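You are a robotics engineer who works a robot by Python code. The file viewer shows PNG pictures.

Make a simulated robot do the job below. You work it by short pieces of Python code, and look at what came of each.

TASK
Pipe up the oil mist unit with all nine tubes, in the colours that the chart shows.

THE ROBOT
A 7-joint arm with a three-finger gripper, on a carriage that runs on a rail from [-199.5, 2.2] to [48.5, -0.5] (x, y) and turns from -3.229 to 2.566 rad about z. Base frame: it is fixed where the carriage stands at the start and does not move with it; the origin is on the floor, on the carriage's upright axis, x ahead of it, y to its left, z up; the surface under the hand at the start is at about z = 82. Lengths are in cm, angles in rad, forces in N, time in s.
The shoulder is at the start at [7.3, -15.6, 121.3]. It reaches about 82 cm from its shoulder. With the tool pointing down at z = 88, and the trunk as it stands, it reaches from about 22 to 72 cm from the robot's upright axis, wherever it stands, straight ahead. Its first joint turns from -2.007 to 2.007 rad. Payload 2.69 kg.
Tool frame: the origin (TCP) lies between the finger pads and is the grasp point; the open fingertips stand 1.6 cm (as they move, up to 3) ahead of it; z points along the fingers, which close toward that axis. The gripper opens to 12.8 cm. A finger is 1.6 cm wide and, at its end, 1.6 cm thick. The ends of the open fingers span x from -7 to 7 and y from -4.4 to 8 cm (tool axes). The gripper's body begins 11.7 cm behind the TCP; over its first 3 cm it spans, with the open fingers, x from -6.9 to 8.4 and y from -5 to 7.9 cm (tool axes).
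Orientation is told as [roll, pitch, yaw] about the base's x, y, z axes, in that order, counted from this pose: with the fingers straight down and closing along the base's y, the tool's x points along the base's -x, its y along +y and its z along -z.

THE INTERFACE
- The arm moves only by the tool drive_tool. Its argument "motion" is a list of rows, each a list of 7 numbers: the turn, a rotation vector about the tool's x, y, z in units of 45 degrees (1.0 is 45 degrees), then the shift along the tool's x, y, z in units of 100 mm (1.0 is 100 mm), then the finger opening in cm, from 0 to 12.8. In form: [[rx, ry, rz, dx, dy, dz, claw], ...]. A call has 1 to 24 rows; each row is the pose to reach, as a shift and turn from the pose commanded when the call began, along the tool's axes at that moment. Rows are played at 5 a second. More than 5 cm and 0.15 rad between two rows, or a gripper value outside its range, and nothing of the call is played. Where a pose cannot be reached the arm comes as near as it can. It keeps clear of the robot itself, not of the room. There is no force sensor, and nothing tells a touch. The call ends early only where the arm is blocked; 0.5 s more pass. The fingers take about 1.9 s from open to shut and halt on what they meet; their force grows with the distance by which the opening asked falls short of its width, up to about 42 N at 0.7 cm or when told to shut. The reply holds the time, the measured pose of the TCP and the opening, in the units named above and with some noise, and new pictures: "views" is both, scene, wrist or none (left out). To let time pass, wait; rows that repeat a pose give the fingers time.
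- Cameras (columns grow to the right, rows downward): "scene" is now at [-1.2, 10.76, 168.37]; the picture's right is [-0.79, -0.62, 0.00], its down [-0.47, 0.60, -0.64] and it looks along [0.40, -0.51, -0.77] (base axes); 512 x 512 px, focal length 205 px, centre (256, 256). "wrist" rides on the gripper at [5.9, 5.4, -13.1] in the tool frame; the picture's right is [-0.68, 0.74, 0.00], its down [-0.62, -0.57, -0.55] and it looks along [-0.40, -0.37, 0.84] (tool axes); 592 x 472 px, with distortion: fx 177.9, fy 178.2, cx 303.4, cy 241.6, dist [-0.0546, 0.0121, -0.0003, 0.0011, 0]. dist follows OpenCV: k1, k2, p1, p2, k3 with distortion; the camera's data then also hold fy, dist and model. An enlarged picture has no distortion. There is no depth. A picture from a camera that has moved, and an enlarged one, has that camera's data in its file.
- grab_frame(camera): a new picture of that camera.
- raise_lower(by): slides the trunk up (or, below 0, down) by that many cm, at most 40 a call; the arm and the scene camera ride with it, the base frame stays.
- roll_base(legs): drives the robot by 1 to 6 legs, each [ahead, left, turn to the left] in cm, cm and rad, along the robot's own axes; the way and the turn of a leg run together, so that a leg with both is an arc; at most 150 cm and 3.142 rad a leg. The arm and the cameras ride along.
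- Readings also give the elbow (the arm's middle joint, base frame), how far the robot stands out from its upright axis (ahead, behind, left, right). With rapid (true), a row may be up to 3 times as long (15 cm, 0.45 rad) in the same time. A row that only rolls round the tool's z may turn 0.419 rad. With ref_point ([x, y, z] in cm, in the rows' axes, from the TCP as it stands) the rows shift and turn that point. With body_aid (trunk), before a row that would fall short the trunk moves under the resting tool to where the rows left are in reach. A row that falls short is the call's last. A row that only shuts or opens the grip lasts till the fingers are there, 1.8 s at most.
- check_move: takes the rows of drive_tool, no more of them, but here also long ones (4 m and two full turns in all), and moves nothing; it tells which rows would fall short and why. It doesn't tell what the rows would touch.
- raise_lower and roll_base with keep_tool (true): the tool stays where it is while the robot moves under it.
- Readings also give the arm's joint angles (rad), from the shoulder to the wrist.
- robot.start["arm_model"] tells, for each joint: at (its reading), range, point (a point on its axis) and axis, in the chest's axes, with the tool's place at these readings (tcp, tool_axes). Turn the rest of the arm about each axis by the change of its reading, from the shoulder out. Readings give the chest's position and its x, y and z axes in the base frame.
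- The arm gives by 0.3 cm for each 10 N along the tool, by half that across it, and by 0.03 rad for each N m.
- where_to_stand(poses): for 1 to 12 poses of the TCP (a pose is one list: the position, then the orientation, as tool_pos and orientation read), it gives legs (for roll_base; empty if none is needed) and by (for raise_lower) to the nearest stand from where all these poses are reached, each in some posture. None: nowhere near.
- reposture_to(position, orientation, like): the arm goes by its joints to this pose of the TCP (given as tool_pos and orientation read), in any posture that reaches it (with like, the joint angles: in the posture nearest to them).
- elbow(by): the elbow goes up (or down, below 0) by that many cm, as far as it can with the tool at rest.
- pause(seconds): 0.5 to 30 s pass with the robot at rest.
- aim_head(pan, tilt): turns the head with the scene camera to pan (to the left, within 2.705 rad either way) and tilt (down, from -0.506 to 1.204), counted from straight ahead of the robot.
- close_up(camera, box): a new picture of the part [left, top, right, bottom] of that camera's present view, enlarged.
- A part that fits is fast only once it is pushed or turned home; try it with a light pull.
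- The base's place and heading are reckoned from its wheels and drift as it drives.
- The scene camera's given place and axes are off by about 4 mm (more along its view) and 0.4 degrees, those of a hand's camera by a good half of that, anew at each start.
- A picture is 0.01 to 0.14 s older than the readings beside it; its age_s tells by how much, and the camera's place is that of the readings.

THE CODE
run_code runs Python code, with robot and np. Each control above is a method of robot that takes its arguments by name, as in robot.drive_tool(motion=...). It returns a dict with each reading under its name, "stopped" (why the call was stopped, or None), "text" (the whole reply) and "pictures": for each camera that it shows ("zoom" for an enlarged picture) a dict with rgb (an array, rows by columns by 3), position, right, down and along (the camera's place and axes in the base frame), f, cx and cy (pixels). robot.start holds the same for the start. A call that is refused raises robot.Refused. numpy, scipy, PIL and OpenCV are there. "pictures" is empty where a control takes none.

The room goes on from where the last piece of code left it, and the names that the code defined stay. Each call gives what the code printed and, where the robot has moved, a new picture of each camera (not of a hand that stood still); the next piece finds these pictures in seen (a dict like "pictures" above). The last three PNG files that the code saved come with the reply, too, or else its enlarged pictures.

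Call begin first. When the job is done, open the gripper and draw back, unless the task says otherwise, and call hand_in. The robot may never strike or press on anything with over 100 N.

Request:
begin()

```text
The code runs in /workdir/runs/start0.
t: 0.0
tool_pos: [21.4, -37.08, 105.12]
orientation: [0.0, 0.0, 0.0]
opening: 12.79
joint angles: [1.485, -0.496, 0.222, 2.334, -0.175, 0.681, -1.166]
elbow: [12.63, -23.91, 150.62]
trunk travel left (down, up): [-85.0, 14.0]
robot x, y, heading: [0.25, -0.19, 0.001]
stands out: [69.6, 220.6, 23.5, 42.6]
chest position: [0.06, 0.05, 123.32]
chest axes: [[1.0, 0.0, 0.0], [0.0, 1.0, 0.0], [0.0, 0.0, 1.0]]
head pan, tilt: [-0.904, 0.873]
at 0 s; pictures: scene, wrist
```

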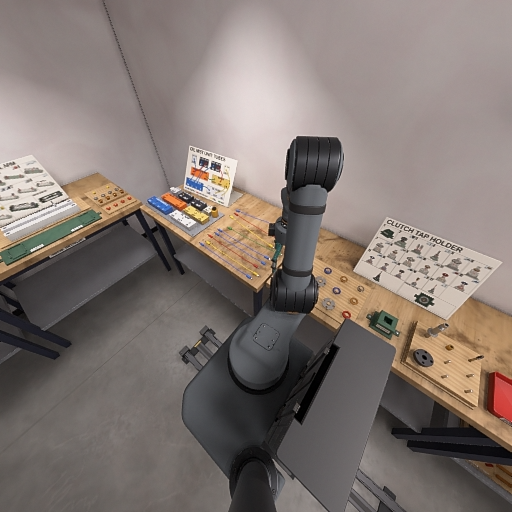

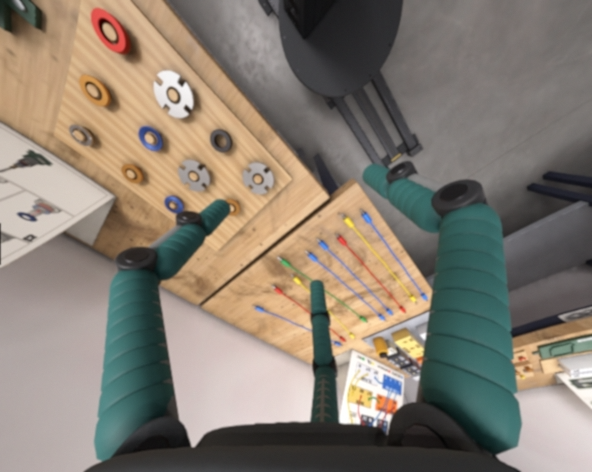

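```python
print(robot.start.keys())
print(robot.start['arm_model'])
print(robot.start['text'])
r=robot.close_up(camera='scene',box=[140,135,290,285])
r2=robot.close_up(camera='scene',box=[175,140,245,210])
print({k:v for k,v in r['pictures']['zoom'].items() if k!='rgb'}, r['pictures']['zoom']['rgb'].shape)
```

```text
dict_keys(['stopped', 'text', 't', 'tool_pos', 'orientation', 'opening', 'joint angles', 'elbow', 'trunk travel left (down, up)', 'robot x, y, heading', 'stands out', 'chest position', 'chest axes', 'head pan, tilt', 'pictures', 'arm_model'])
{'at': [1.48597, -0.49585, 0.22218, 2.33351, -0.17506, 0.67998, -1.16501], 'range': [[-1.95477, 1.95477], [-2.35619, 2.35619], [-0.31416, 2.70526], [0.03491, 2.56563], [-2.86234, 2.86234], [-2.86234, 2.86234], [-3.00197, 3.00197]], 'point': [[6.0, 0.0, -10.0], [7.33, -15.64, -2.0], [7.33, -15.64, 0.0], [12.68, -23.8, 27.24], [16.55, -29.69, 22.97], [21.36, -37.02, 9.76], [21.36, -37.02, 2.76]], 'axis': [[0.0, 0.0, -1.0], [0.0, 0.0, -1.0], [0.8361, 0.5486, 0.0], [0.8361, 0.5486, 0.0], [0.3033, -0.4623, -0.8332], [0.7957, 0.3417, -0.5002], [0.0, 0.0, -1.0]], 'slides': [False, False, False, False, False, False, False], 'tcp': [21.36, -37.02, -18.24], 'tool_axes': [[-1.0, 0.0001, 0.0], [0.0001, 1.0, 0.0], [0.0, 0.0, -1.0]]}
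t: 0.0
tool_pos: [21.4, -37.08, 105.12]
orientation: [0.0, 0.0, 0.0]
opening: 12.79
joint angles: [1.485, -0.496, 0.222, 2.334, -0.175, 0.681, -1.166]
elbow: [12.63, -23.91, 150.62]
trunk travel left (down, up): [-85.0, 14.0]
robot x, y, heading: [0.25, -0.19, 0.001]
stands out: [69.6, 220.6, 23.5, 42.6]
chest position: [0.06, 0.05, 123.32]
chest axes: [[1.0, 0.0, 0.0], [0.0, 1.0, 0.0], [0.0, 0.0, 1.0]]
head pan, tilt: [-0.904, 0.873]
{'position': array([ -1.2 ,  10.76, 168.37]), 'right': array([-0.7862, -0.6179,  0.    ]), 'down': array([-0.4735,  0.6025, -0.6425]), 'along': array([ 0.397 , -0.5051, -0.7663]), 'f': 698.6, 'cx': 395.9, 'cy': 413.0, 'age_s': 0.115} (512, 512, 3)
at 0 s; pictures: 002_zoom.png, 003_zoom.png
```

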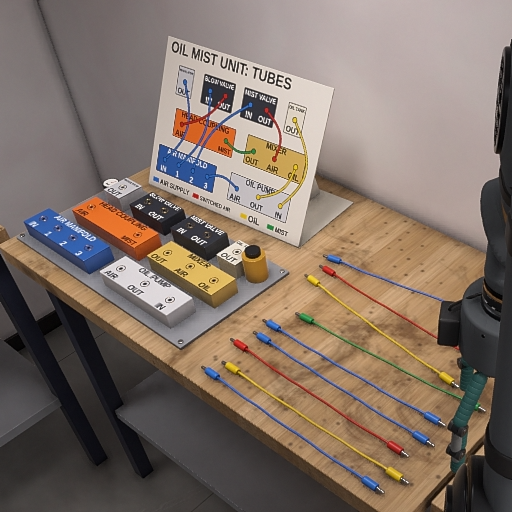

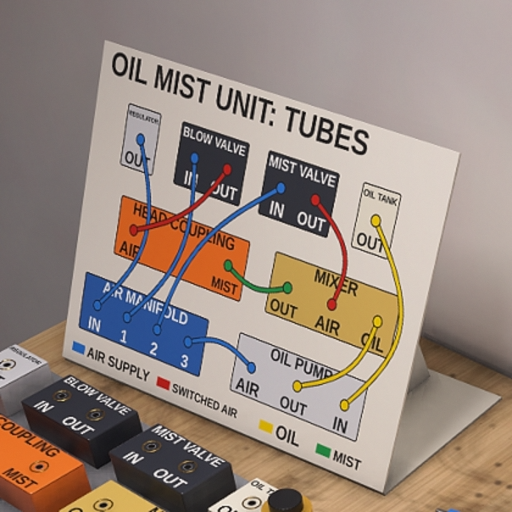

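```python
import cv2, time
from PIL import Image
from scipy.spatial.transform import Rotation as Rot
def ray(p,u,v):
    if p.get('dist') is not None:
        K=np.array([[p['f'],0,p['cx']],[0,p.get('fy',p['f']),p['cy']],[0,0,1.]])
        x,y=cv2.undistortPoints(np.array([[[u,v]]],float),K,np.array(p['dist'],float))[0,0]
    else:
        x=(u-p['cx'])/p['f']; y=(v-p['cy'])/p['f']
    d=np.array(p['along'])+x*np.array(p['right'])+y*np.array(p['down'])
    return np.array(p['position'],float), d/np.linalg.norm(d)
def onz(p,u,v,z):
    o,d=ray(p,u,v); return o+d*(z-o[2])/d[2]
def proj(p,P):
    q=np.array(P,float)-np.array(p['position'])
    x=q@np.array(p['right'])/(q@np.array(p['along'])); y=q@np.array(p['down'])/(q@np.array(p['along']))
    if p.get('dist') is not None:
        k1,k2,p1,p2,k3=p['dist']; r2=x*x+y*y; c=1+k1*r2+k2*r2*r2+k3*r2**3
        x,y=x*c+2*p1*x*y+p2*(r2+2*x*x), y*c+p1*(r2+2*y*y)+2*p2*x*y
    return np.array([p['cx']+p['f']*x,p['cy']+p.get('fy',p['f'])*y])
z=r['pictures']['zoom']
for n,(u,v) in dict(plateFL=(20,237),plateFR=(180,347),plateBR=(289,271),t1a=(210,373),t1b=(372,486),t9a=(333,259),chartL=(150,185),chartR=(298,246),corner=(0,245)).items():
    print(n,onz(z,u,v,82).round(1))
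print({k:v for k,v in robot.start['pictures']['wrist'].items() if k!='rgb'})
import os; print(os.listdir('.'))
```

```text
plateFL [133.  -35.6  82. ]
plateFR [ 82.6 -34.7  82. ]
plateBR [ 82.2 -61.7  82. ]
t1a [ 73.8 -33.7  82. ]
t1b [ 37.6 -32.9  82. ]
t9a [ 77.9 -69.7  82. ]
chartL [127.3 -64.4  82. ]
chartR [ 86.2 -68.5  82. ]
corner [133.8 -31.6  82. ]
{'position': array([ 15.51, -31.72, 118.  ]), 'right': array([ 6.772e-01,  7.358e-01, -4.000e-04]), 'down': array([ 0.6152, -0.5658,  0.549 ]), 'along': array([ 0.4038, -0.3721, -0.8358]), 'f': 177.9, 'cx': 303.4, 'cy': 241.6, 'fy': 178.2, 'dist': array([-0.0546,  0.0121, -0.0003,  0.0011,  0.    ]), 'model': 'radial', 'age_s': 0.131}
['now.json', '.link', '.new', '.mark', '.shown', 'printed.txt', 'pics']
at 0 s; pictures: none, as the robot has not moved
```

```python
def tri(obs):
    A=np.zeros((3,3));b=np.zeros(3);rs=[]
    for p,u,v in obs:
        o,d=ray(p,u,v);M=np.eye(3)-np.outer(d,d);A+=M;b+=M@o;rs.append((o,M))
    X=np.linalg.solve(A,b)
    return X,[round(float(np.linalg.norm(M@(X-o))),2) for o,M in rs]
w=robot.start['pictures']['wrist']
print(tri([(z,372,486),(w,367,216)]))
print(tri([(z,210,373),(w,423,296)]))
print(tri([(z,333,259),(w,339,343)]))
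r3=robot.close_up(camera='wrist',box=[240,180,480,420])
print(robot.where_to_stand(poses=[[120,-45,90,0,0,0]]))
print(robot.where_to_stand(poses=[[100,-45,90,0,0,0]]))
```

```text
(array([ 37.44327471, -32.73701504,  82.18620615]), [0.07, 0.07])
(array([ 74.46049926, -34.05817596,  81.21207288]), [0.01, 0.01])
(array([ 77.98593893, -69.91651474,  81.96559975]), [0.1, 0.1])
{'stopped': None, 'text': 'legs: None\nby: None', 'legs': None, 'by': None, 'pictures': {}}
{'stopped': None, 'text': 'legs: [[48.21, -0.53, 0.0], [0.0, 0.0, 0.262]]\nby: 0.0', 'legs': [[48.21, -0.53, 0.0], [0.0, 0.0, 0.262]], 'by': 0.0, 'pictures': {}}
at 0 s; pictures: scene, wrist, 004_zoom.png
```

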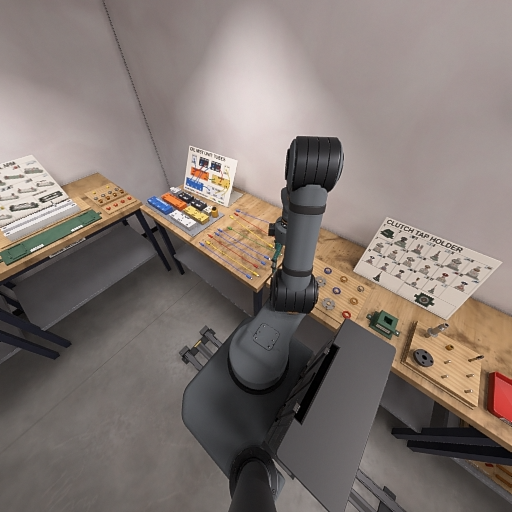

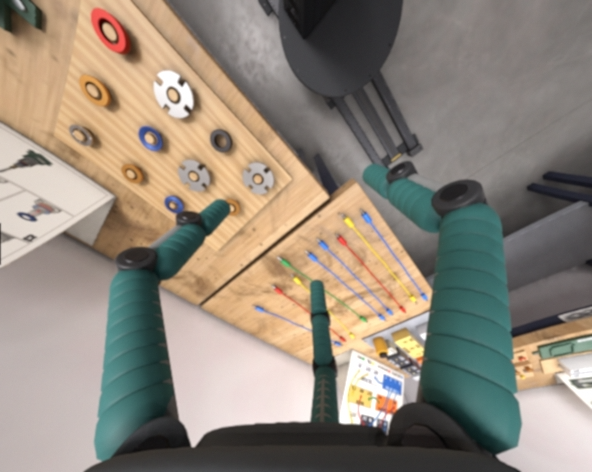

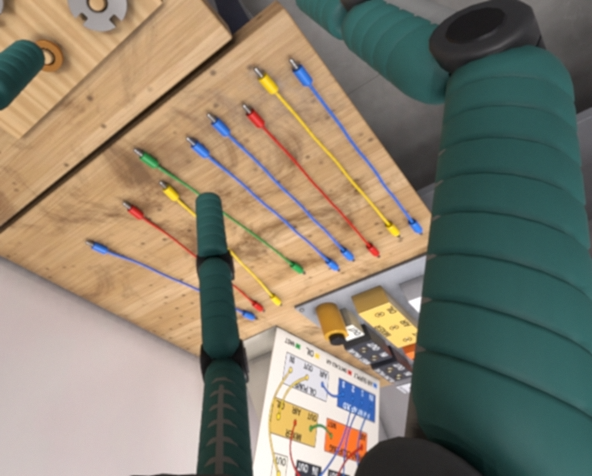

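```python
r=robot.roll_base(legs=[[48,-0.5,0]]); print(r['text'])
r=robot.aim_head(pan=-0.75,tilt=0.9); print(r['text'])
```

```text
t: 2.9
tool_pos: [68.75, -37.88, 105.08]
orientation: [0.001, -0.002, -0.014]
opening: 12.79
joint angles: [1.485, -0.496, 0.222, 2.334, -0.176, 0.681, -1.164]
elbow: [60.62, -24.57, 150.69]
trunk travel left (down, up): [-85.0, 14.0]
robot x, y, heading: [48.15, -0.23, -0.013]
stands out: [29.2, 268.7, 23.5, 42.6]
chest position: [48.02, -0.55, 123.21]
chest axes: [[0.9999, -0.0132, 0.0014], [0.0132, 0.9999, -0.0001], [-0.0014, 0.0001, 1.0]]
head pan, tilt: [-0.904, 0.873]
t: 4.0
tool_pos: [69.13, -37.82, 105.1]
orientation: [0.001, 0.0, -0.014]
opening: 12.79
joint angles: [1.485, -0.496, 0.222, 2.334, -0.175, 0.681, -1.166]
elbow: [60.75, -24.81, 150.57]
trunk travel left (down, up): [-85.0, 14.0]
robot x, y, heading: [48.16, -0.63, -0.012]
stands out: [29.4, 268.8, 23.5, 42.6]
chest position: [48.28, -0.58, 123.32]
chest axes: [[0.9999, -0.0132, -0.0001], [0.0132, 0.9999, 0.0], [0.0001, 0.0, 1.0]]
head pan, tilt: [-0.754, 0.902]
at 4 s; pictures: scene, wrist
```

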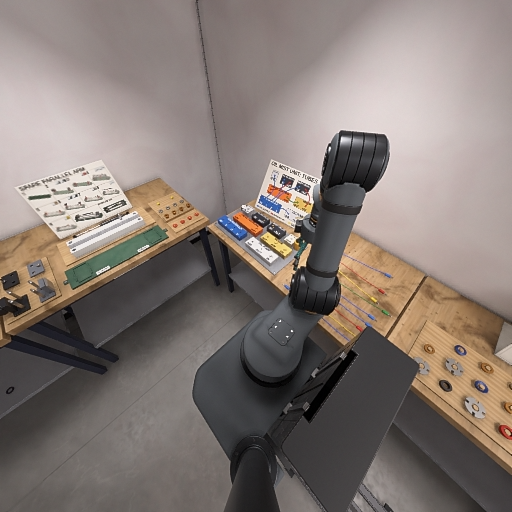

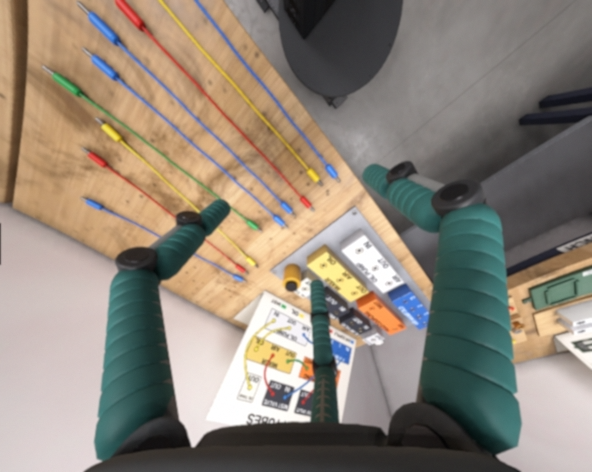

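```python
a=robot.close_up(camera='scene',box=[212,195,302,285])['pictures']['zoom']
b=robot.close_up(camera='scene',box=[245,152,330,237])['pictures']['zoom']
c=robot.close_up(camera='wrist',box=[30,0,160,104])['pictures']['zoom']
A0=a
```

```text
at 4 s; pictures: 011_zoom.png, 012_zoom.png, 013_zoom.png
```

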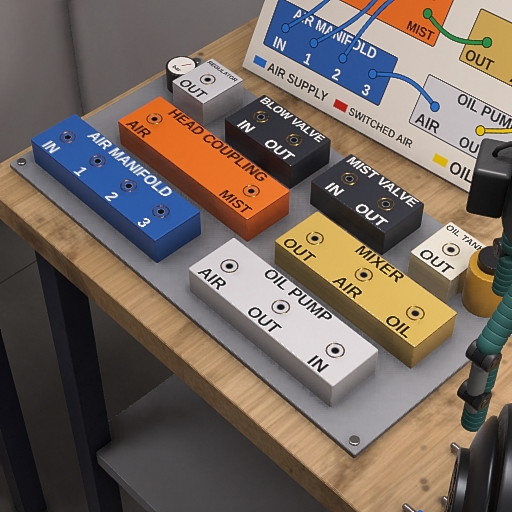

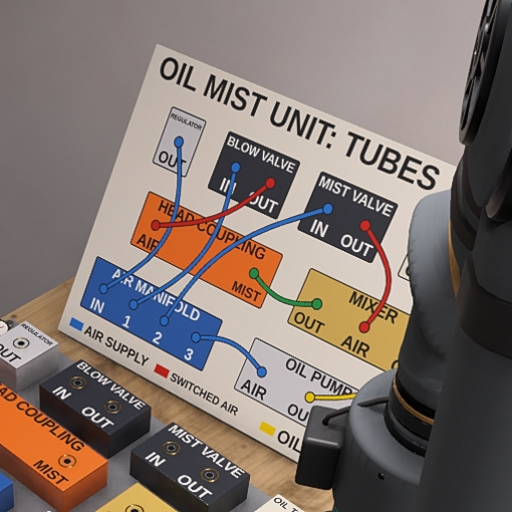

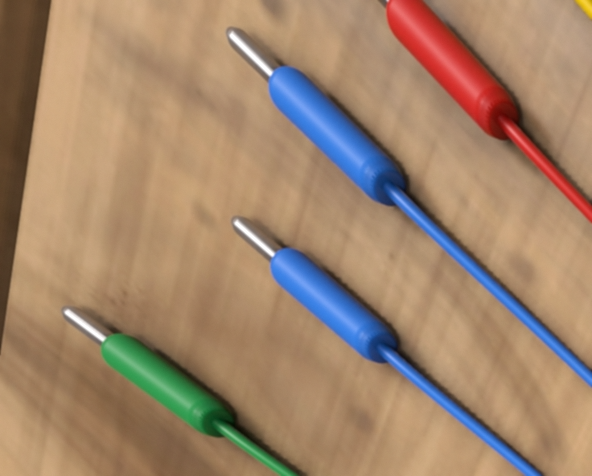

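```python
def save(name,*ims,scale=1):
    ims=[i['rgb'] if isinstance(i,dict) else i for i in ims]
    h=max(i.shape[0] for i in ims)
    ims=[np.pad(i,((0,h-i.shape[0]),(0,0),(0,0))) for i in ims]
    im=np.hstack(ims).astype(np.uint8)
    if scale!=1: im=cv2.resize(im,None,fx=scale,fy=scale,interpolation=cv2.INTER_CUBIC)
    Image.fromarray(im).save(name+'.png')
G={}
for op in [6,3,1.2,0]:
    r=robot.drive_tool(motion=[[0,0,0,0,0,0,op]]*3,views='both')
    G[op]=r['pictures']['wrist']; print(op,r['opening'],r['t'])
save('g1',G[6],G[3]); save('g2',G[1.2],G[0])
```

```text
6 5.99 5.6
3 2.98 6.8
1.2 1.18 8.4
0 0.26 9.4
at 9 s; pictures: scene, wrist, g1.png, g2.png
```

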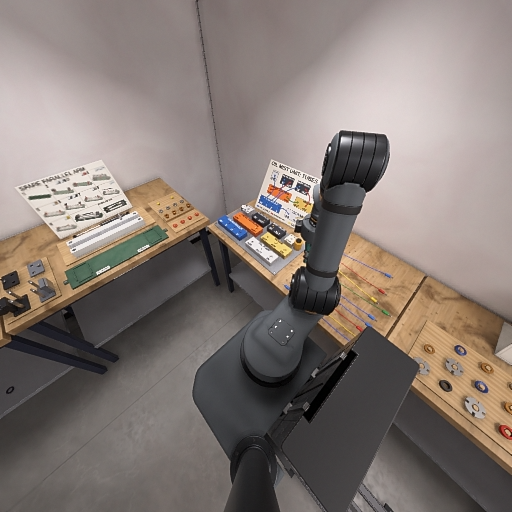

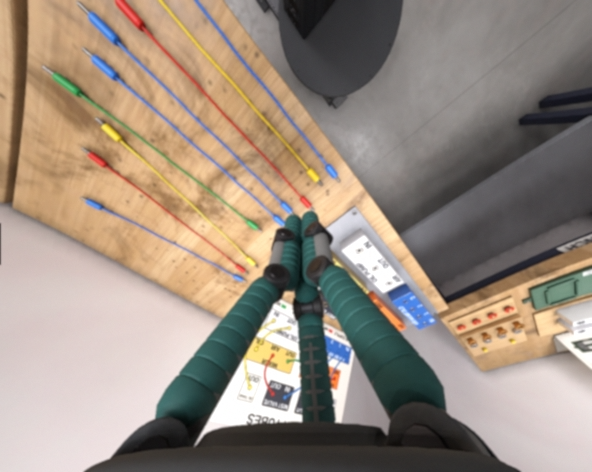

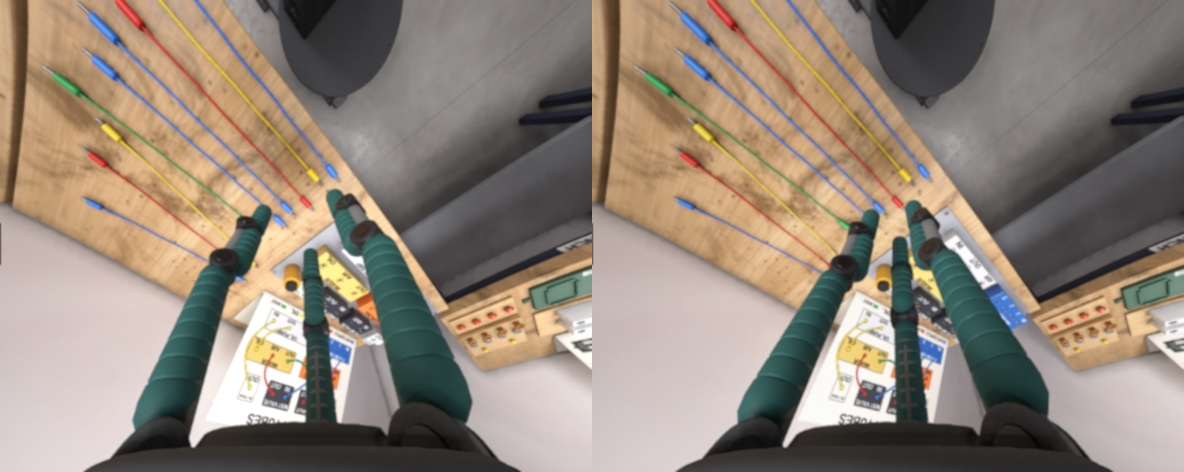

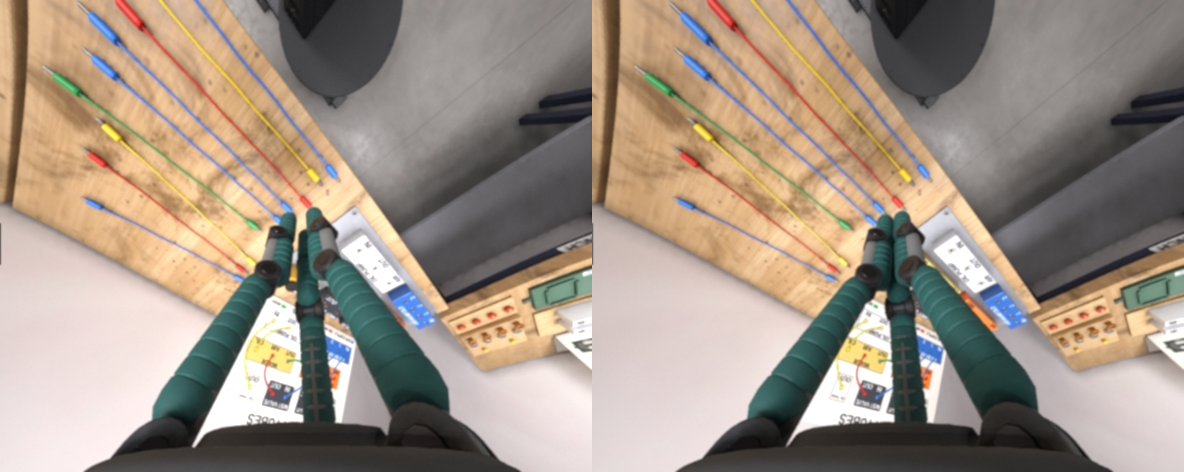

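```python
R0=np.diag([-1.,1,-1])
def Rof(o): return Rot.from_euler('xyz',o).as_matrix()@R0
def oof(R): return Rot.from_matrix(R@R0.T).as_euler('xyz')
AM=robot.start['arm_model']
qa=np.array(AM['at']);qr=np.array(AM['range']);PT=np.array(AM['point']);AX=np.array(AM['axis']);AX/=np.linalg.norm(AX,axis=1)[:,None]
def fk(q,full=False):
    R=np.eye(3);t=np.zeros(3);pts=[];axs=[]
    for i in range(7):
        pts.append(R@PT[i]+t);axs.append(R@AX[i])
        Ri=Rot.from_rotvec(AX[i]*(q[i]-qa[i])).as_matrix()
        t=R@(PT[i]-Ri@PT[i])+t;R=R@Ri
    P=R@np.array(AM['tcp'])+t;Rt=R@np.array(AM['tool_axes']).T
    return (P,Rt,np.array(pts),np.array(axs)) if full else (P,Rt)
rs=[robot.grab_frame(camera='wrist') for i in range(8)]
print(rs[0].keys()); print(rs[0]['text'])
rs=[robot.pause(seconds=0.5) for i in range(8)]
for k in ['tool_pos','orientation','joint angles','chest position','robot x, y, heading']:
    v=np.array([x[k] for x in rs]);print(k,v.mean(0).round(4),v.std(0).round(4))
z0=z
S0={'man_IN':((67,137),(45,222)),'pump_IN':((335,349),(170,299)),'reg':((207,79),(122,186)),'tank':((450,249),(236,252)),'head_AIR':((156,118),(90,207)),'mix_OIL':((416,313),(212,279))}
for n,(p,q) in S0.items(): print(n,tri([(A0,*p),(z0,*q)]))
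```

```text
dict_keys(['stopped', 'text', 'taken', 'pictures'])
taken
tool_pos [ 69.13 -37.82 105.1 ] [0. 0. 0.]
orientation [ 0.001  0.    -0.014] [0. 0. 0.]
joint angles [ 1.485  -0.496   0.222   2.334  -0.175   0.681  -1.1655] [0.     0.     0.     0.     0.     0.     0.0009]
chest position [ 48.2788  -0.58   123.32  ] [0.0033 0.     0.    ]
robot x, y, heading [ 4.816e+01 -6.300e-01 -1.200e-02] [0. 0. 0.]
man_IN (array([129.81883661, -40.43145332,  84.42866482]), [0.09, 0.09])
pump_IN (array([ 89.23693657, -39.26068997,  86.20269803]), [0.1, 0.1])
reg (array([124.70362274, -56.32398937,  86.55754113]), [0.16, 0.16])
tank (array([ 89.991625  , -56.02390756,  86.18727286]), [0.01, 0.01])
head_AIR (array([123.22750519, -47.51834356,  86.92937503]), [0.07, 0.07])
mix_OIL (array([ 86.54510136, -47.01510759,  87.10775894]), [0.08, 0.08])
at 14 s; pictures: scene, wrist
```

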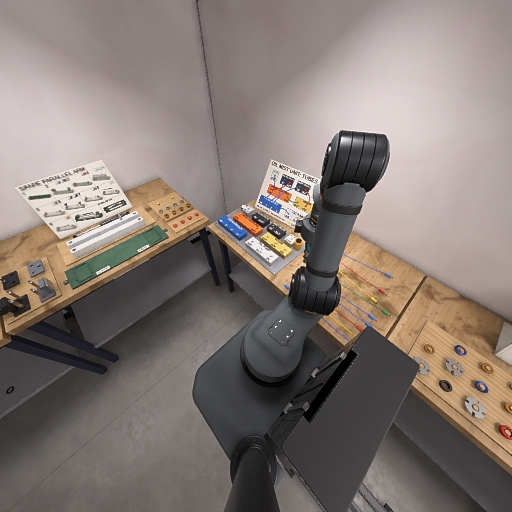

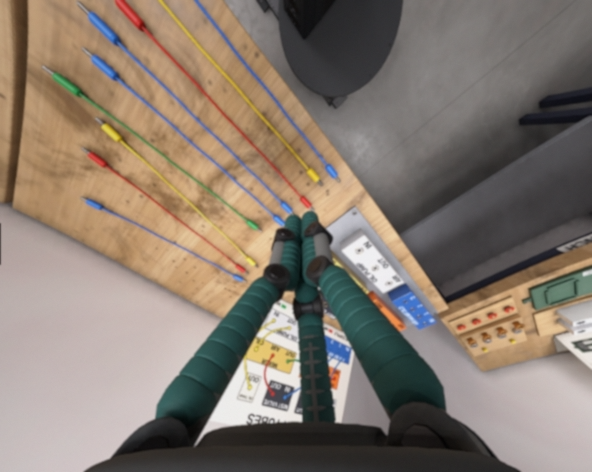

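```python
def Rtool(psi,th,rho):
    psi,th,rho=np.radians([psi,th,rho])
    zz=np.array([np.sin(th)*np.cos(psi),np.sin(th)*np.sin(psi),-np.cos(th)])
    u=np.array([np.cos(th)*np.cos(psi),np.cos(th)*np.sin(psi),np.sin(th)])
    v=np.cross(zz,u)
    x=np.cos(rho)*u-np.sin(rho)*v; y=np.sin(rho)*u+np.cos(rho)*v
    return np.column_stack([x,y,zz])
class St: pass
S=St()
def upd(r):
    S.r=r;S.P=np.array(r['tool_pos'],float);S.R=Rof(r['orientation']);S.q=np.array(r['joint angles']);S.op=r['opening']
    S.chest=np.array(r['chest position']);S.cax=np.array(r['chest axes']).T
    return r
def sync():
    S.cP=S.P.copy();S.cR=S.R.copy()
upd(rs[-1]);sync();S.claw=0
def rows_to(ways,claw,step,astep):
    rows=[];P,R=S.cP,S.cR
    for P2,R2 in ways:
        P2=np.array(P2,float)
        rv=Rot.from_matrix(R.T@R2).as_rotvec()
        n=int(max(1,np.ceil(np.linalg.norm(P2-P)/step),np.ceil(np.linalg.norm(rv)/astep)))
        for i in range(1,n+1):
            rows.append((P+(P2-P)*i/n,R@Rot.from_rotvec(rv*i/n).as_matrix()))
        P,R=P2,R2
    return rows
def enc(rows,claw):
    return [[*map(float,Rot.from_matrix(S.cR.T@R).as_rotvec()/(np.pi/4)),*map(float,S.cR.T@(P-S.cP)/10),float(claw)] for P,R in rows]
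def path(ways,claw=None,step=3.0,astep=0.12,views='none',hold=0,quiet=False):
    if claw is not None: S.claw=claw
    rows=rows_to(ways,S.claw,step,astep); rows+= [rows[-1]]*hold
    while rows:
        ch=rows[:24]
        # keep the rotation within one call under 2.6 rad
        k=1
        while k<len(ch) and np.linalg.norm(Rot.from_matrix(S.cR.T@ch[k][1]).as_rotvec())<2.6: k+=1
        ch=ch[:k]; rows=rows[k:]
        kw={} if (rows or views=='none') else dict(views=views)
        r=upd(robot.drive_tool(motion=enc(ch,S.claw),**kw))
        S.cP,S.cR=ch[-1][0].copy(),ch[-1][1].copy()
        e=np.linalg.norm(S.P-S.cP);ea=np.linalg.norm(Rot.from_matrix(S.R.T@S.cR).as_rotvec())
        if r['stopped'] or e>1.5 or ea>0.1:
            print('STOP',r['text'],e,ea);sync();raise RuntimeError('stopped')
    if not quiet: print('at',S.P.round(2),'err',(S.P-S.cP).round(2),'aerr %.3f'%ea,'op',S.op,'q',S.q.round(2),'t',r['t'])
    return r
def move(P=None,R=None,**k):
    return path([(S.cP if P is None else P,S.cR if R is None else R)],**k)
def grip(c,n=2,**k): return move(claw=c,hold=n-1,**k)
def cam(c='wrist'): return robot.grab_frame(camera=c)['pictures'][c]
def zoom(c,box): return robot.close_up(camera=c,box=[int(round(x)) for x in box])['pictures']['zoom']
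def zoomat(P,c='wrist',half=50,p=None):
    p=p or cam(c); u,v=proj(p,P); H,W=p['rgb'].shape[:2]; hv=half*H/W
    u=np.clip(u,half,W-half);v=np.clip(v,hv,H-hv)
    return zoom(c,[u-half,v-hv,u+half,v+hv])
grip(1.6)
f1=zoom('wrist',[245,185,345,265])
f2=zoom('scene',[270,215,355,300])
print({k:v for k,v in f1.items() if k!='rgb'})
save('f',f1,f2)
```

```text
at [ 69.13 -37.82 105.1 ] err [0. 0. 0.] aerr 0.000 op 1.62 q [ 1.48 -0.5   0.22  2.33 -0.18  0.68 -1.17] t 14.3
{'position': array([ 63.35, -32.47, 118.08]), 'right': array([ 6.865e-01,  7.271e-01, -6.000e-04]), 'down': array([ 0.6077, -0.5732,  0.5497]), 'along': array([ 0.3994, -0.3777, -0.8353]), 'f': 1042.5, 'cx': 346.5, 'cy': 336.4, 'age_s': 0.11}
at 14 s; pictures: scene, wrist, f.png
```

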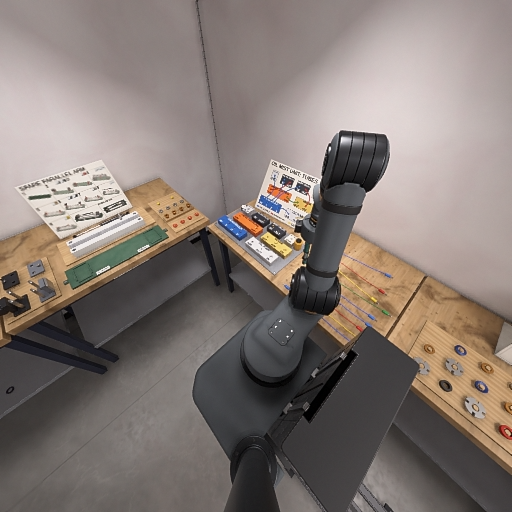

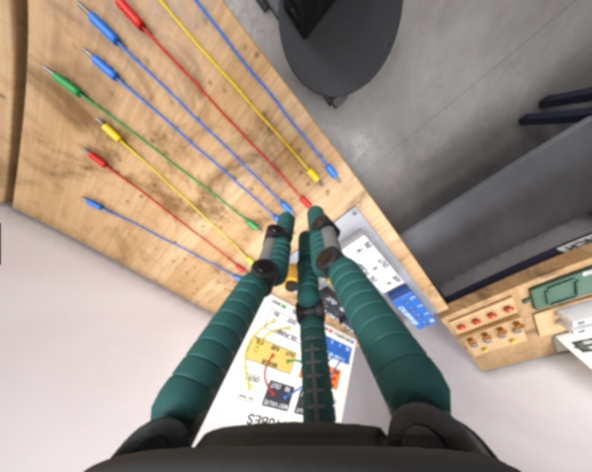

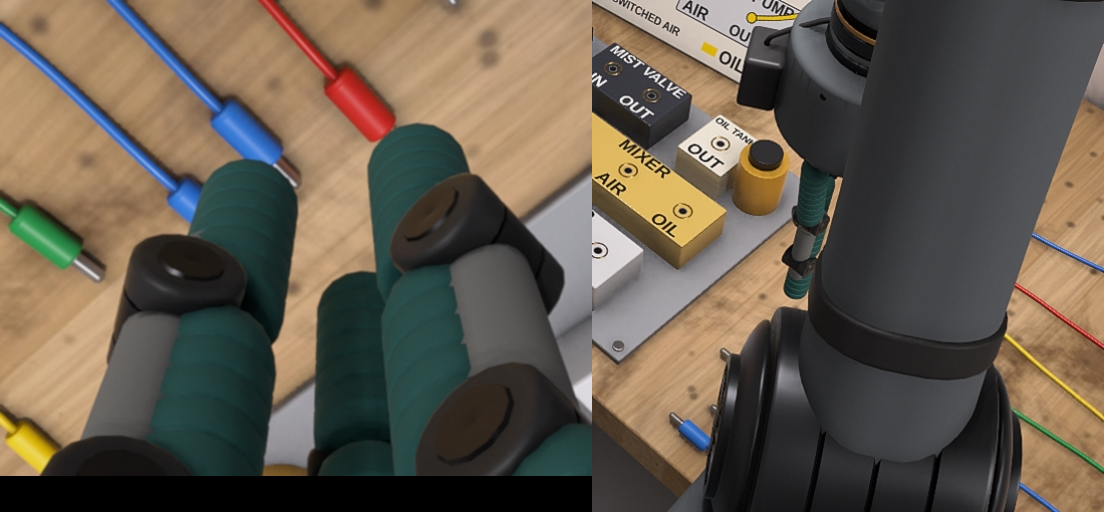

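```python
def ik(P,R,q0,chest=None,cax=None,it=200,w=None):
    chest=S.chest if chest is None else chest; cax=S.cax if cax is None else cax
    Pc=cax.T@(np.array(P,float)-chest);Rc=cax.T@R
    q=np.array(q0,float)
    for i in range(it):
        p,Rt,pts,axs=fk(q,True)
        e=np.r_[Pc-p,20*Rot.from_matrix(Rc@Rt.T).as_rotvec()]
        if np.linalg.norm(e)<0.01: break
        J=np.vstack([np.cross(axs,p-pts).T,20*axs.T])
        fr=np.ones(7,bool)
        for _ in range(3):
            Jf=J*fr
            dq=Jf.T@np.linalg.solve(Jf@Jf.T+2*np.eye(6),e)
            bad=((q+dq<qr[:,0])|(q+dq>qr[:,1]))&fr&((q<=qr[:,0]+1e-6)|(q>=qr[:,1]-1e-6))
            if not bad.any(): break
            fr&=~bad
        m=np.abs(dq).max()
        if m>0.2: dq*=0.2/m
        q=np.clip(q+dq,qr[:,0],qr[:,1])
    return q,np.linalg.norm(e)
def chk(ways,claw=None):
    r=robot.check_move(motion=enc([(np.array(P,float),R) for P,R in ways],S.claw if claw is None else claw)); return r['text']
print(fk(S.q)[0]+S.chest)
for rho in [30,90,150,210]:
    R=Rtool(-35,45,rho);q,e=ik([90,-40,105],R,S.q);print(rho,q.round(2),e)
ways=[([72,-36,110],Rtool(-35,10,150)),([76,-36,110],Rtool(-35,25,90)),([85,-38,108],Rtool(-35,45,42))]
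print(chk(ways))
```

```text
[ 69.64966343 -37.54387262 105.07687413]
30 [ 1.95 -1.53  0.55  2.22 -2.86  0.48 -0.89] 0.9930920922949314
90 [ 1.46 -0.83  0.46  2.57  2.86  0.77 -1.73] 0.5773492907041716
150 [ 1.46 -0.83  0.46  2.57  2.86  0.77 -2.78] 0.5773492907041771
210 [ 1.95 -1.48  0.56  2.26  0.34 -0.54 -0.47] 0.001970828665504472
every row is in reach
at 14 s; pictures: scene, wrist
```

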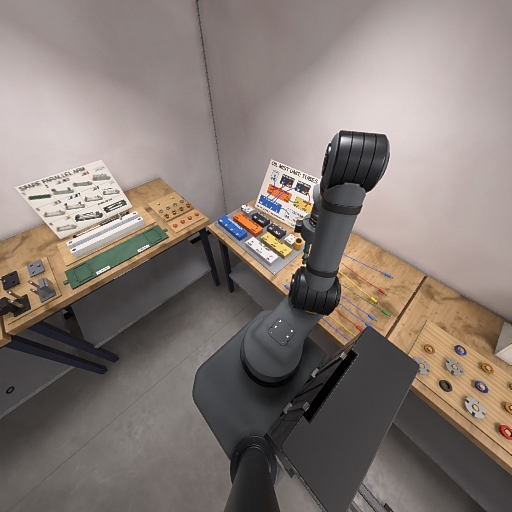

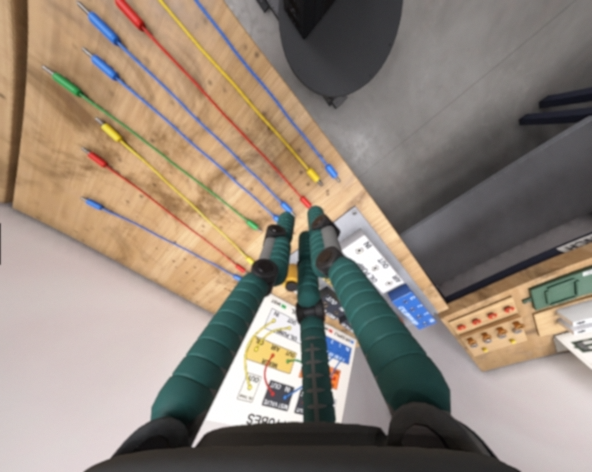

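```python
ways=[([78,-35,108],Rtool(-35,0,150)),([85,-35,108],Rtool(-35,5,90)),([92,-38,106],Rtool(-35,20,42))]
print(chk(ways))
path(ways,claw=9)
```

```text
every row is in reach
at [ 91.97 -37.94 106.07] err [-0.03  0.06  0.07] aerr 0.005 op 9.0 q [0.71 0.15 0.31 2.23 0.25 0.32 1.76] t 20.8
at 21 s; pictures: scene, wrist
```

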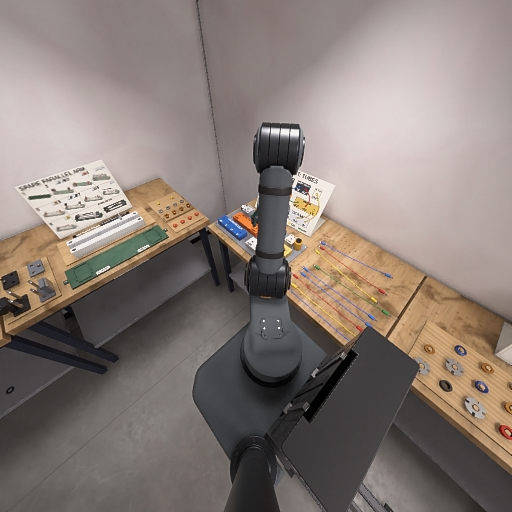

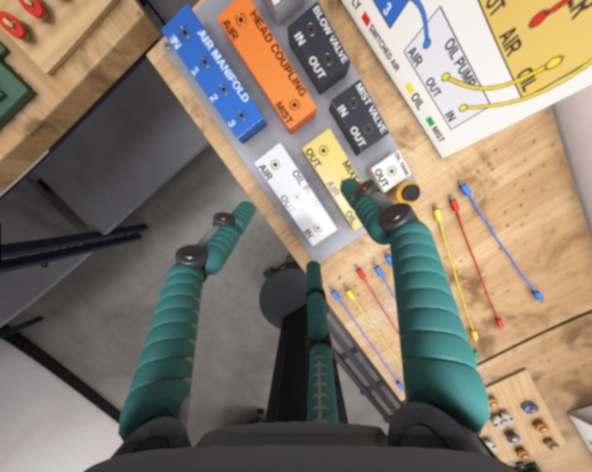

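```python
def projN(p,Ps):
    q=np.asarray(Ps,float)-np.array(p['position'])
    d=q@np.array(p['along']);x=q@np.array(p['right'])/d;y=q@np.array(p['down'])/d
    if p.get('dist') is not None:
        k1,k2,p1,p2,k3=p['dist']; r2=x*x+y*y; c=1+k1*r2+k2*r2*r2+k3*r2**3
        x,y=x*c+2*p1*x*y+p2*(r2+2*x*x), y*c+p1*(r2+2*y*y)+2*p2*x*y
    return np.stack([p['cx']+p['f']*x,p['cy']+p.get('fy',p['f'])*y],-1)
def ortho(p,z,x0,x1,y0,y1,res=0.05):
    # picture right = -x, picture down = +y (as seen from the robot's side)
    xs=np.arange(x1,x0,-res);ys=np.arange(y0,y1,res)
    X,Y=np.meshgrid(xs,ys);uv=projN(p,np.stack([X,Y,np.full_like(X,z)],-1)).astype(np.float32)
    return cv2.remap(p['rgb'],uv[...,0],uv[...,1],cv2.INTER_CUBIC)
def zoombox(Ps,c='wrist',p=None,pad=6):
    p=p or cam(c);uv=projN(p,Ps);H,W=p['rgb'].shape[:2]
    lo=uv.min(0)-pad;hi=uv.max(0)+pad;ce=(lo+hi)/2
    w=min(W,max(hi[0]-lo[0],(hi[1]-lo[1])*W/H,W/6));h=w*H/W
    u=np.clip(ce[0],w/2,W-w/2);v=np.clip(ce[1],h/2,H-h/2)
    return zoom(c,[u-w/2,v-h/2,u+w/2,v+h/2])
SV=[]
move([100,-44,98],Rtool(-35,38,42),claw=12)
p=cam();SV.append(p)
o1=ortho(p,86,80,134,-64,-32)
ways=[([116,-46,98],Rtool(-35,50,42))];print(chk(ways))
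path(ways);p=cam();SV.append(p)
o2=ortho(p,86,80,134,-64,-32)
save('o1',o1);save('o2',o2)
```

```text
at [100.01 -44.04  98.08] err [ 0.01 -0.04  0.08] aerr 0.005 op 12.01 q [ 1.87 -1.41  0.93  1.63  0.9  -0.14  1.68] t 22.7
every row is in reach
at [116.04 -46.06  98.03] err [ 0.04 -0.06  0.03] aerr 0.006 op 12.01 q [ 1.4  -1.01  1.13  1.3   0.9  -0.24  1.77] t 24.4
at 24 s; pictures: scene, wrist, o1.png, o2.png
```

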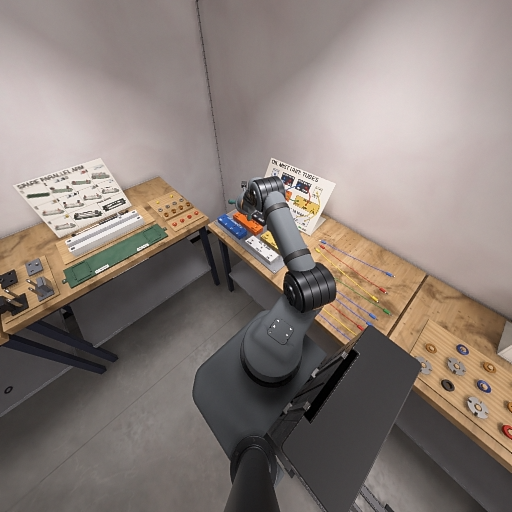

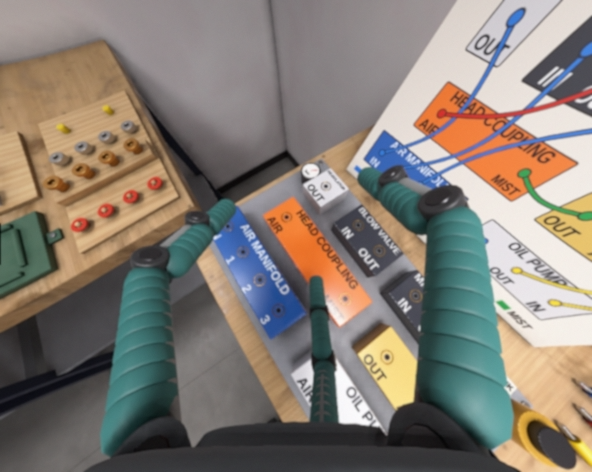

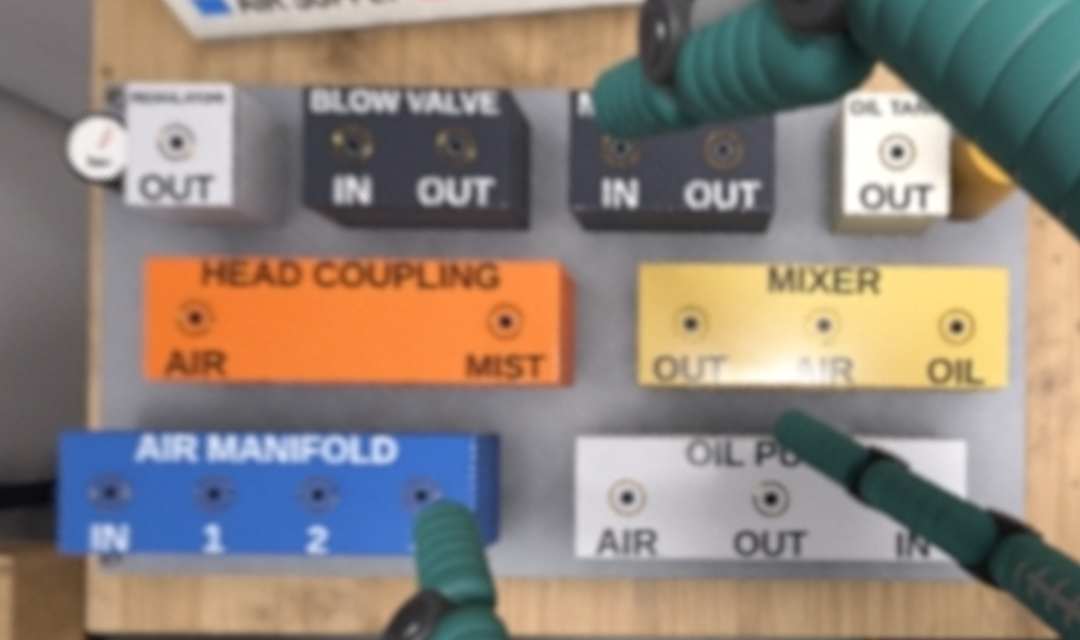

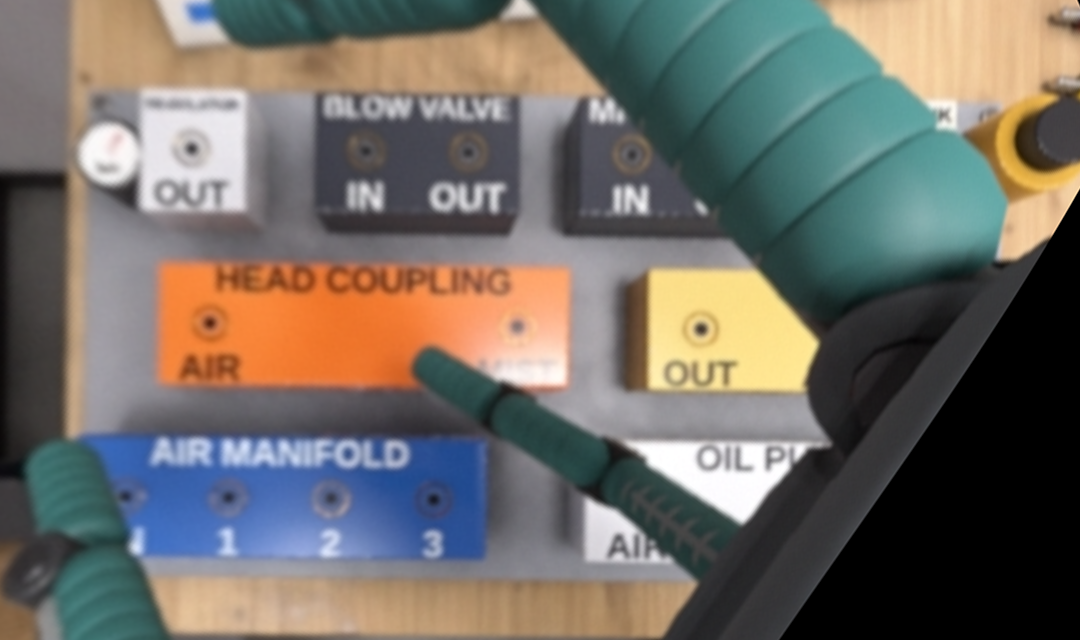

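```python
px={'reg':(176,143),'blowIN':(352,145),'blowOUT':(456,147),'mistIN':(620,149),'mistOUT':(723,149),'tank':(897,151),'headAIR':(195,318),'headMIST':(506,321),'mixOUT':(691,324),'mixAIR':(824,325),'mixOIL':(957,327),'manIN':(109,493),'man1':(214,494),'man2':(318,495),'man3':(422,496),'pumpAIR':(627,497),'pumpOUT':(771,498),'pumpIN':(915,499)}
SK={}
o=np.array(SV[0]['position'])
for n,(u,v) in px.items():
    X=np.array([134-u*0.05,-64+v*0.05,86.]);SK[n]=o+(X-o)*(87.1-o[2])/(86-o[2])
    print(n,SK[n].round(2))
def patch(p,C,h=1.4,res=0.02):
    n=int(h/res);xs=C[0]-np.arange(-n,n+1)*res;ys=C[1]+np.arange(-n,n+1)*res
    X,Y=np.meshgrid(xs,ys);uv=projN(p,np.stack([X,Y,np.full_like(X,C[2])],-1)).astype(np.float32)
    return cv2.remap(p['rgb'],uv[...,0],uv[...,1],cv2.INTER_CUBIC)
OBS=[]
def shoot(names):
    p=cam();out=[]
    for n in names:
        u,v=proj(p,SK[n])
        if not(20<u<570 and 20<v<420): continue
        zz=zoomat(SK[n],p=p);out.append((n,zz));OBS.append(dict(n=n,z=zz,P=S.P.copy(),R=S.R.copy(),k=len(SV)))
    SV.append(p);return out
def sheet(ims,cols=6):
    ims=list(ims)
    while len(ims)%cols: ims.append(np.zeros_like(ims[0]))
    return np.vstack([np.hstack(ims[i:i+cols]) for i in range(0,len(ims),cols)])
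out=shoot(list(SK))
def lab(im,t): im=im.copy();cv2.putText(im,t,(2,12),0,0.45,(255,0,255),1);return im
save('s',sheet([lab(patch(zz,SK[n]),n) for n,zz in out]));save('s2',dict(out)['headAIR'],dict(out)['reg'])
```

```text
reg [124.12 -56.3   87.1 ]
blowIN [115.68 -56.2   87.1 ]
blowOUT [110.69 -56.11  87.1 ]
mistIN [102.82 -56.01  87.1 ]
mistOUT [ 97.87 -56.01  87.1 ]
tank [ 89.52 -55.91  87.1 ]
headAIR [123.21 -47.9   87.1 ]
headMIST [108.29 -47.76  87.1 ]
mixOUT [ 99.41 -47.61  87.1 ]
mixAIR [ 93.03 -47.56  87.1 ]
mixOIL [ 86.65 -47.47  87.1 ]
manIN [127.34 -39.5   87.1 ]
man1 [122.3  -39.46  87.1 ]
man2 [117.31 -39.41  87.1 ]
man3 [112.32 -39.36  87.1 ]
pumpAIR [102.48 -39.31  87.1 ]
pumpOUT [ 95.57 -39.26  87.1 ]
pumpIN [ 88.66 -39.22  87.1 ]
at 24 s; pictures: s.png, s2.png
```

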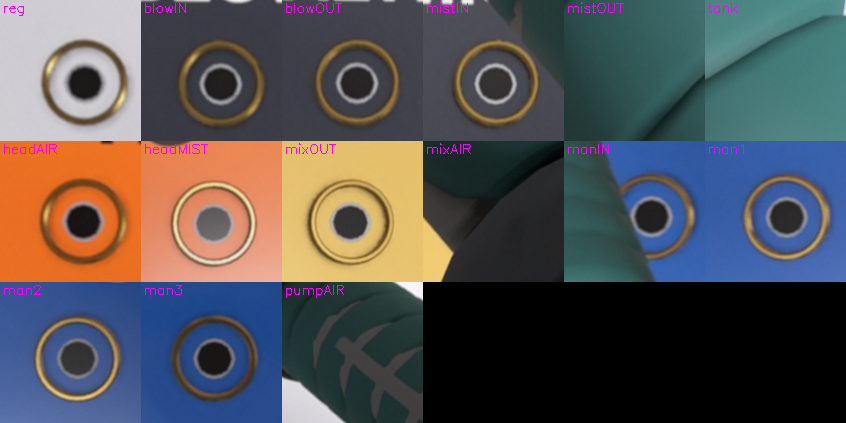

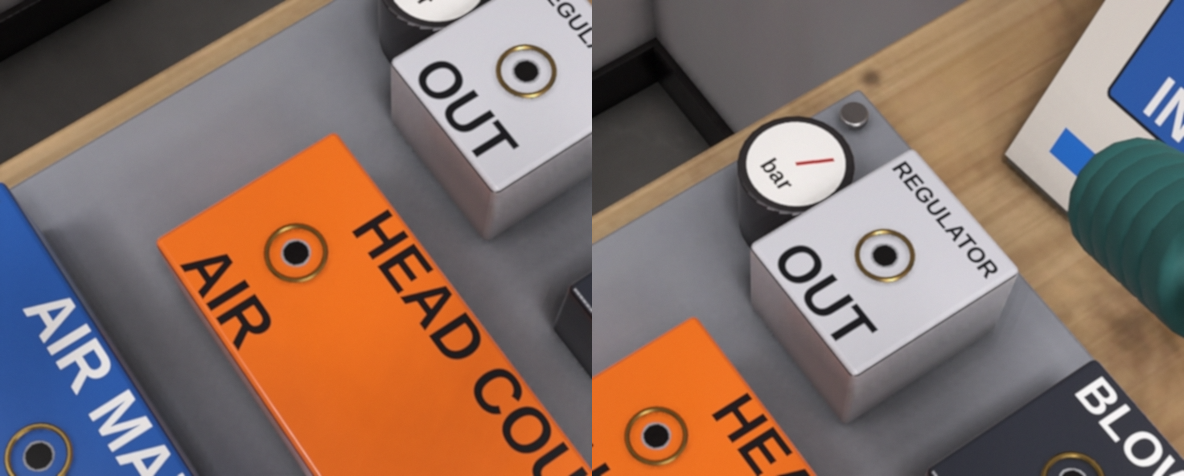

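```python
poses=[([118,-42,95],Rtool(-25,55,10)),([112,-44,96],Rtool(-40,45,85)),([104,-46,95],Rtool(-45,35,30)),([94,-46,96],Rtool(-45,20,60)),([90,-44,97],Rtool(-50,5,0)),([88,-46,99],Rtool(-50,5,100))]
print(chk(poses))
for P,R in poses:
    move(P,R,hold=2);shoot(list(SK))
print(len(OBS))
```

```text
every row is in reach
at [117.95 -42.16  95.03] err [-0.05 -0.16  0.03] aerr 0.008 op 12.01 q [ 1.77 -1.45  1.41  0.85  0.9  -0.13  2.18] t 26.1
at [111.88 -44.02  96.04] err [-0.12 -0.02  0.04] aerr 0.005 op 12.01 q [ 1.26 -0.87  1.02  1.61  0.8  -0.37  1.28] t 28.6
at [103.98 -46.02  94.9 ] err [-0.02 -0.02 -0.1 ] aerr 0.003 op 12.01 q [ 1.35 -0.87  0.94  1.69  1.22 -0.22  1.75] t 31.0
at [ 93.84 -46.01  95.99] err [-0.16 -0.01 -0.01] aerr 0.006 op 12.01 q [0.62 0.33 0.74 1.92 0.37 0.18 1.46] t 33.0
at [ 89.92 -44.05  96.98] err [-0.08 -0.05 -0.02] aerr 0.001 op 12.01 q [ 0.39  0.65  0.78  1.66 -0.16  0.72  2.74] t 35.5
at [ 87.83 -46.03  98.93] err [-0.17 -0.03 -0.07] aerr 0.002 op 12.01 q [ 0.66  0.36  0.7   1.73 -0.16  0.73  1.02] t 39.1
101
at 39 s; pictures: scene, wrist, 164_zoom.png, 165_zoom.png, 166_zoom.png
```

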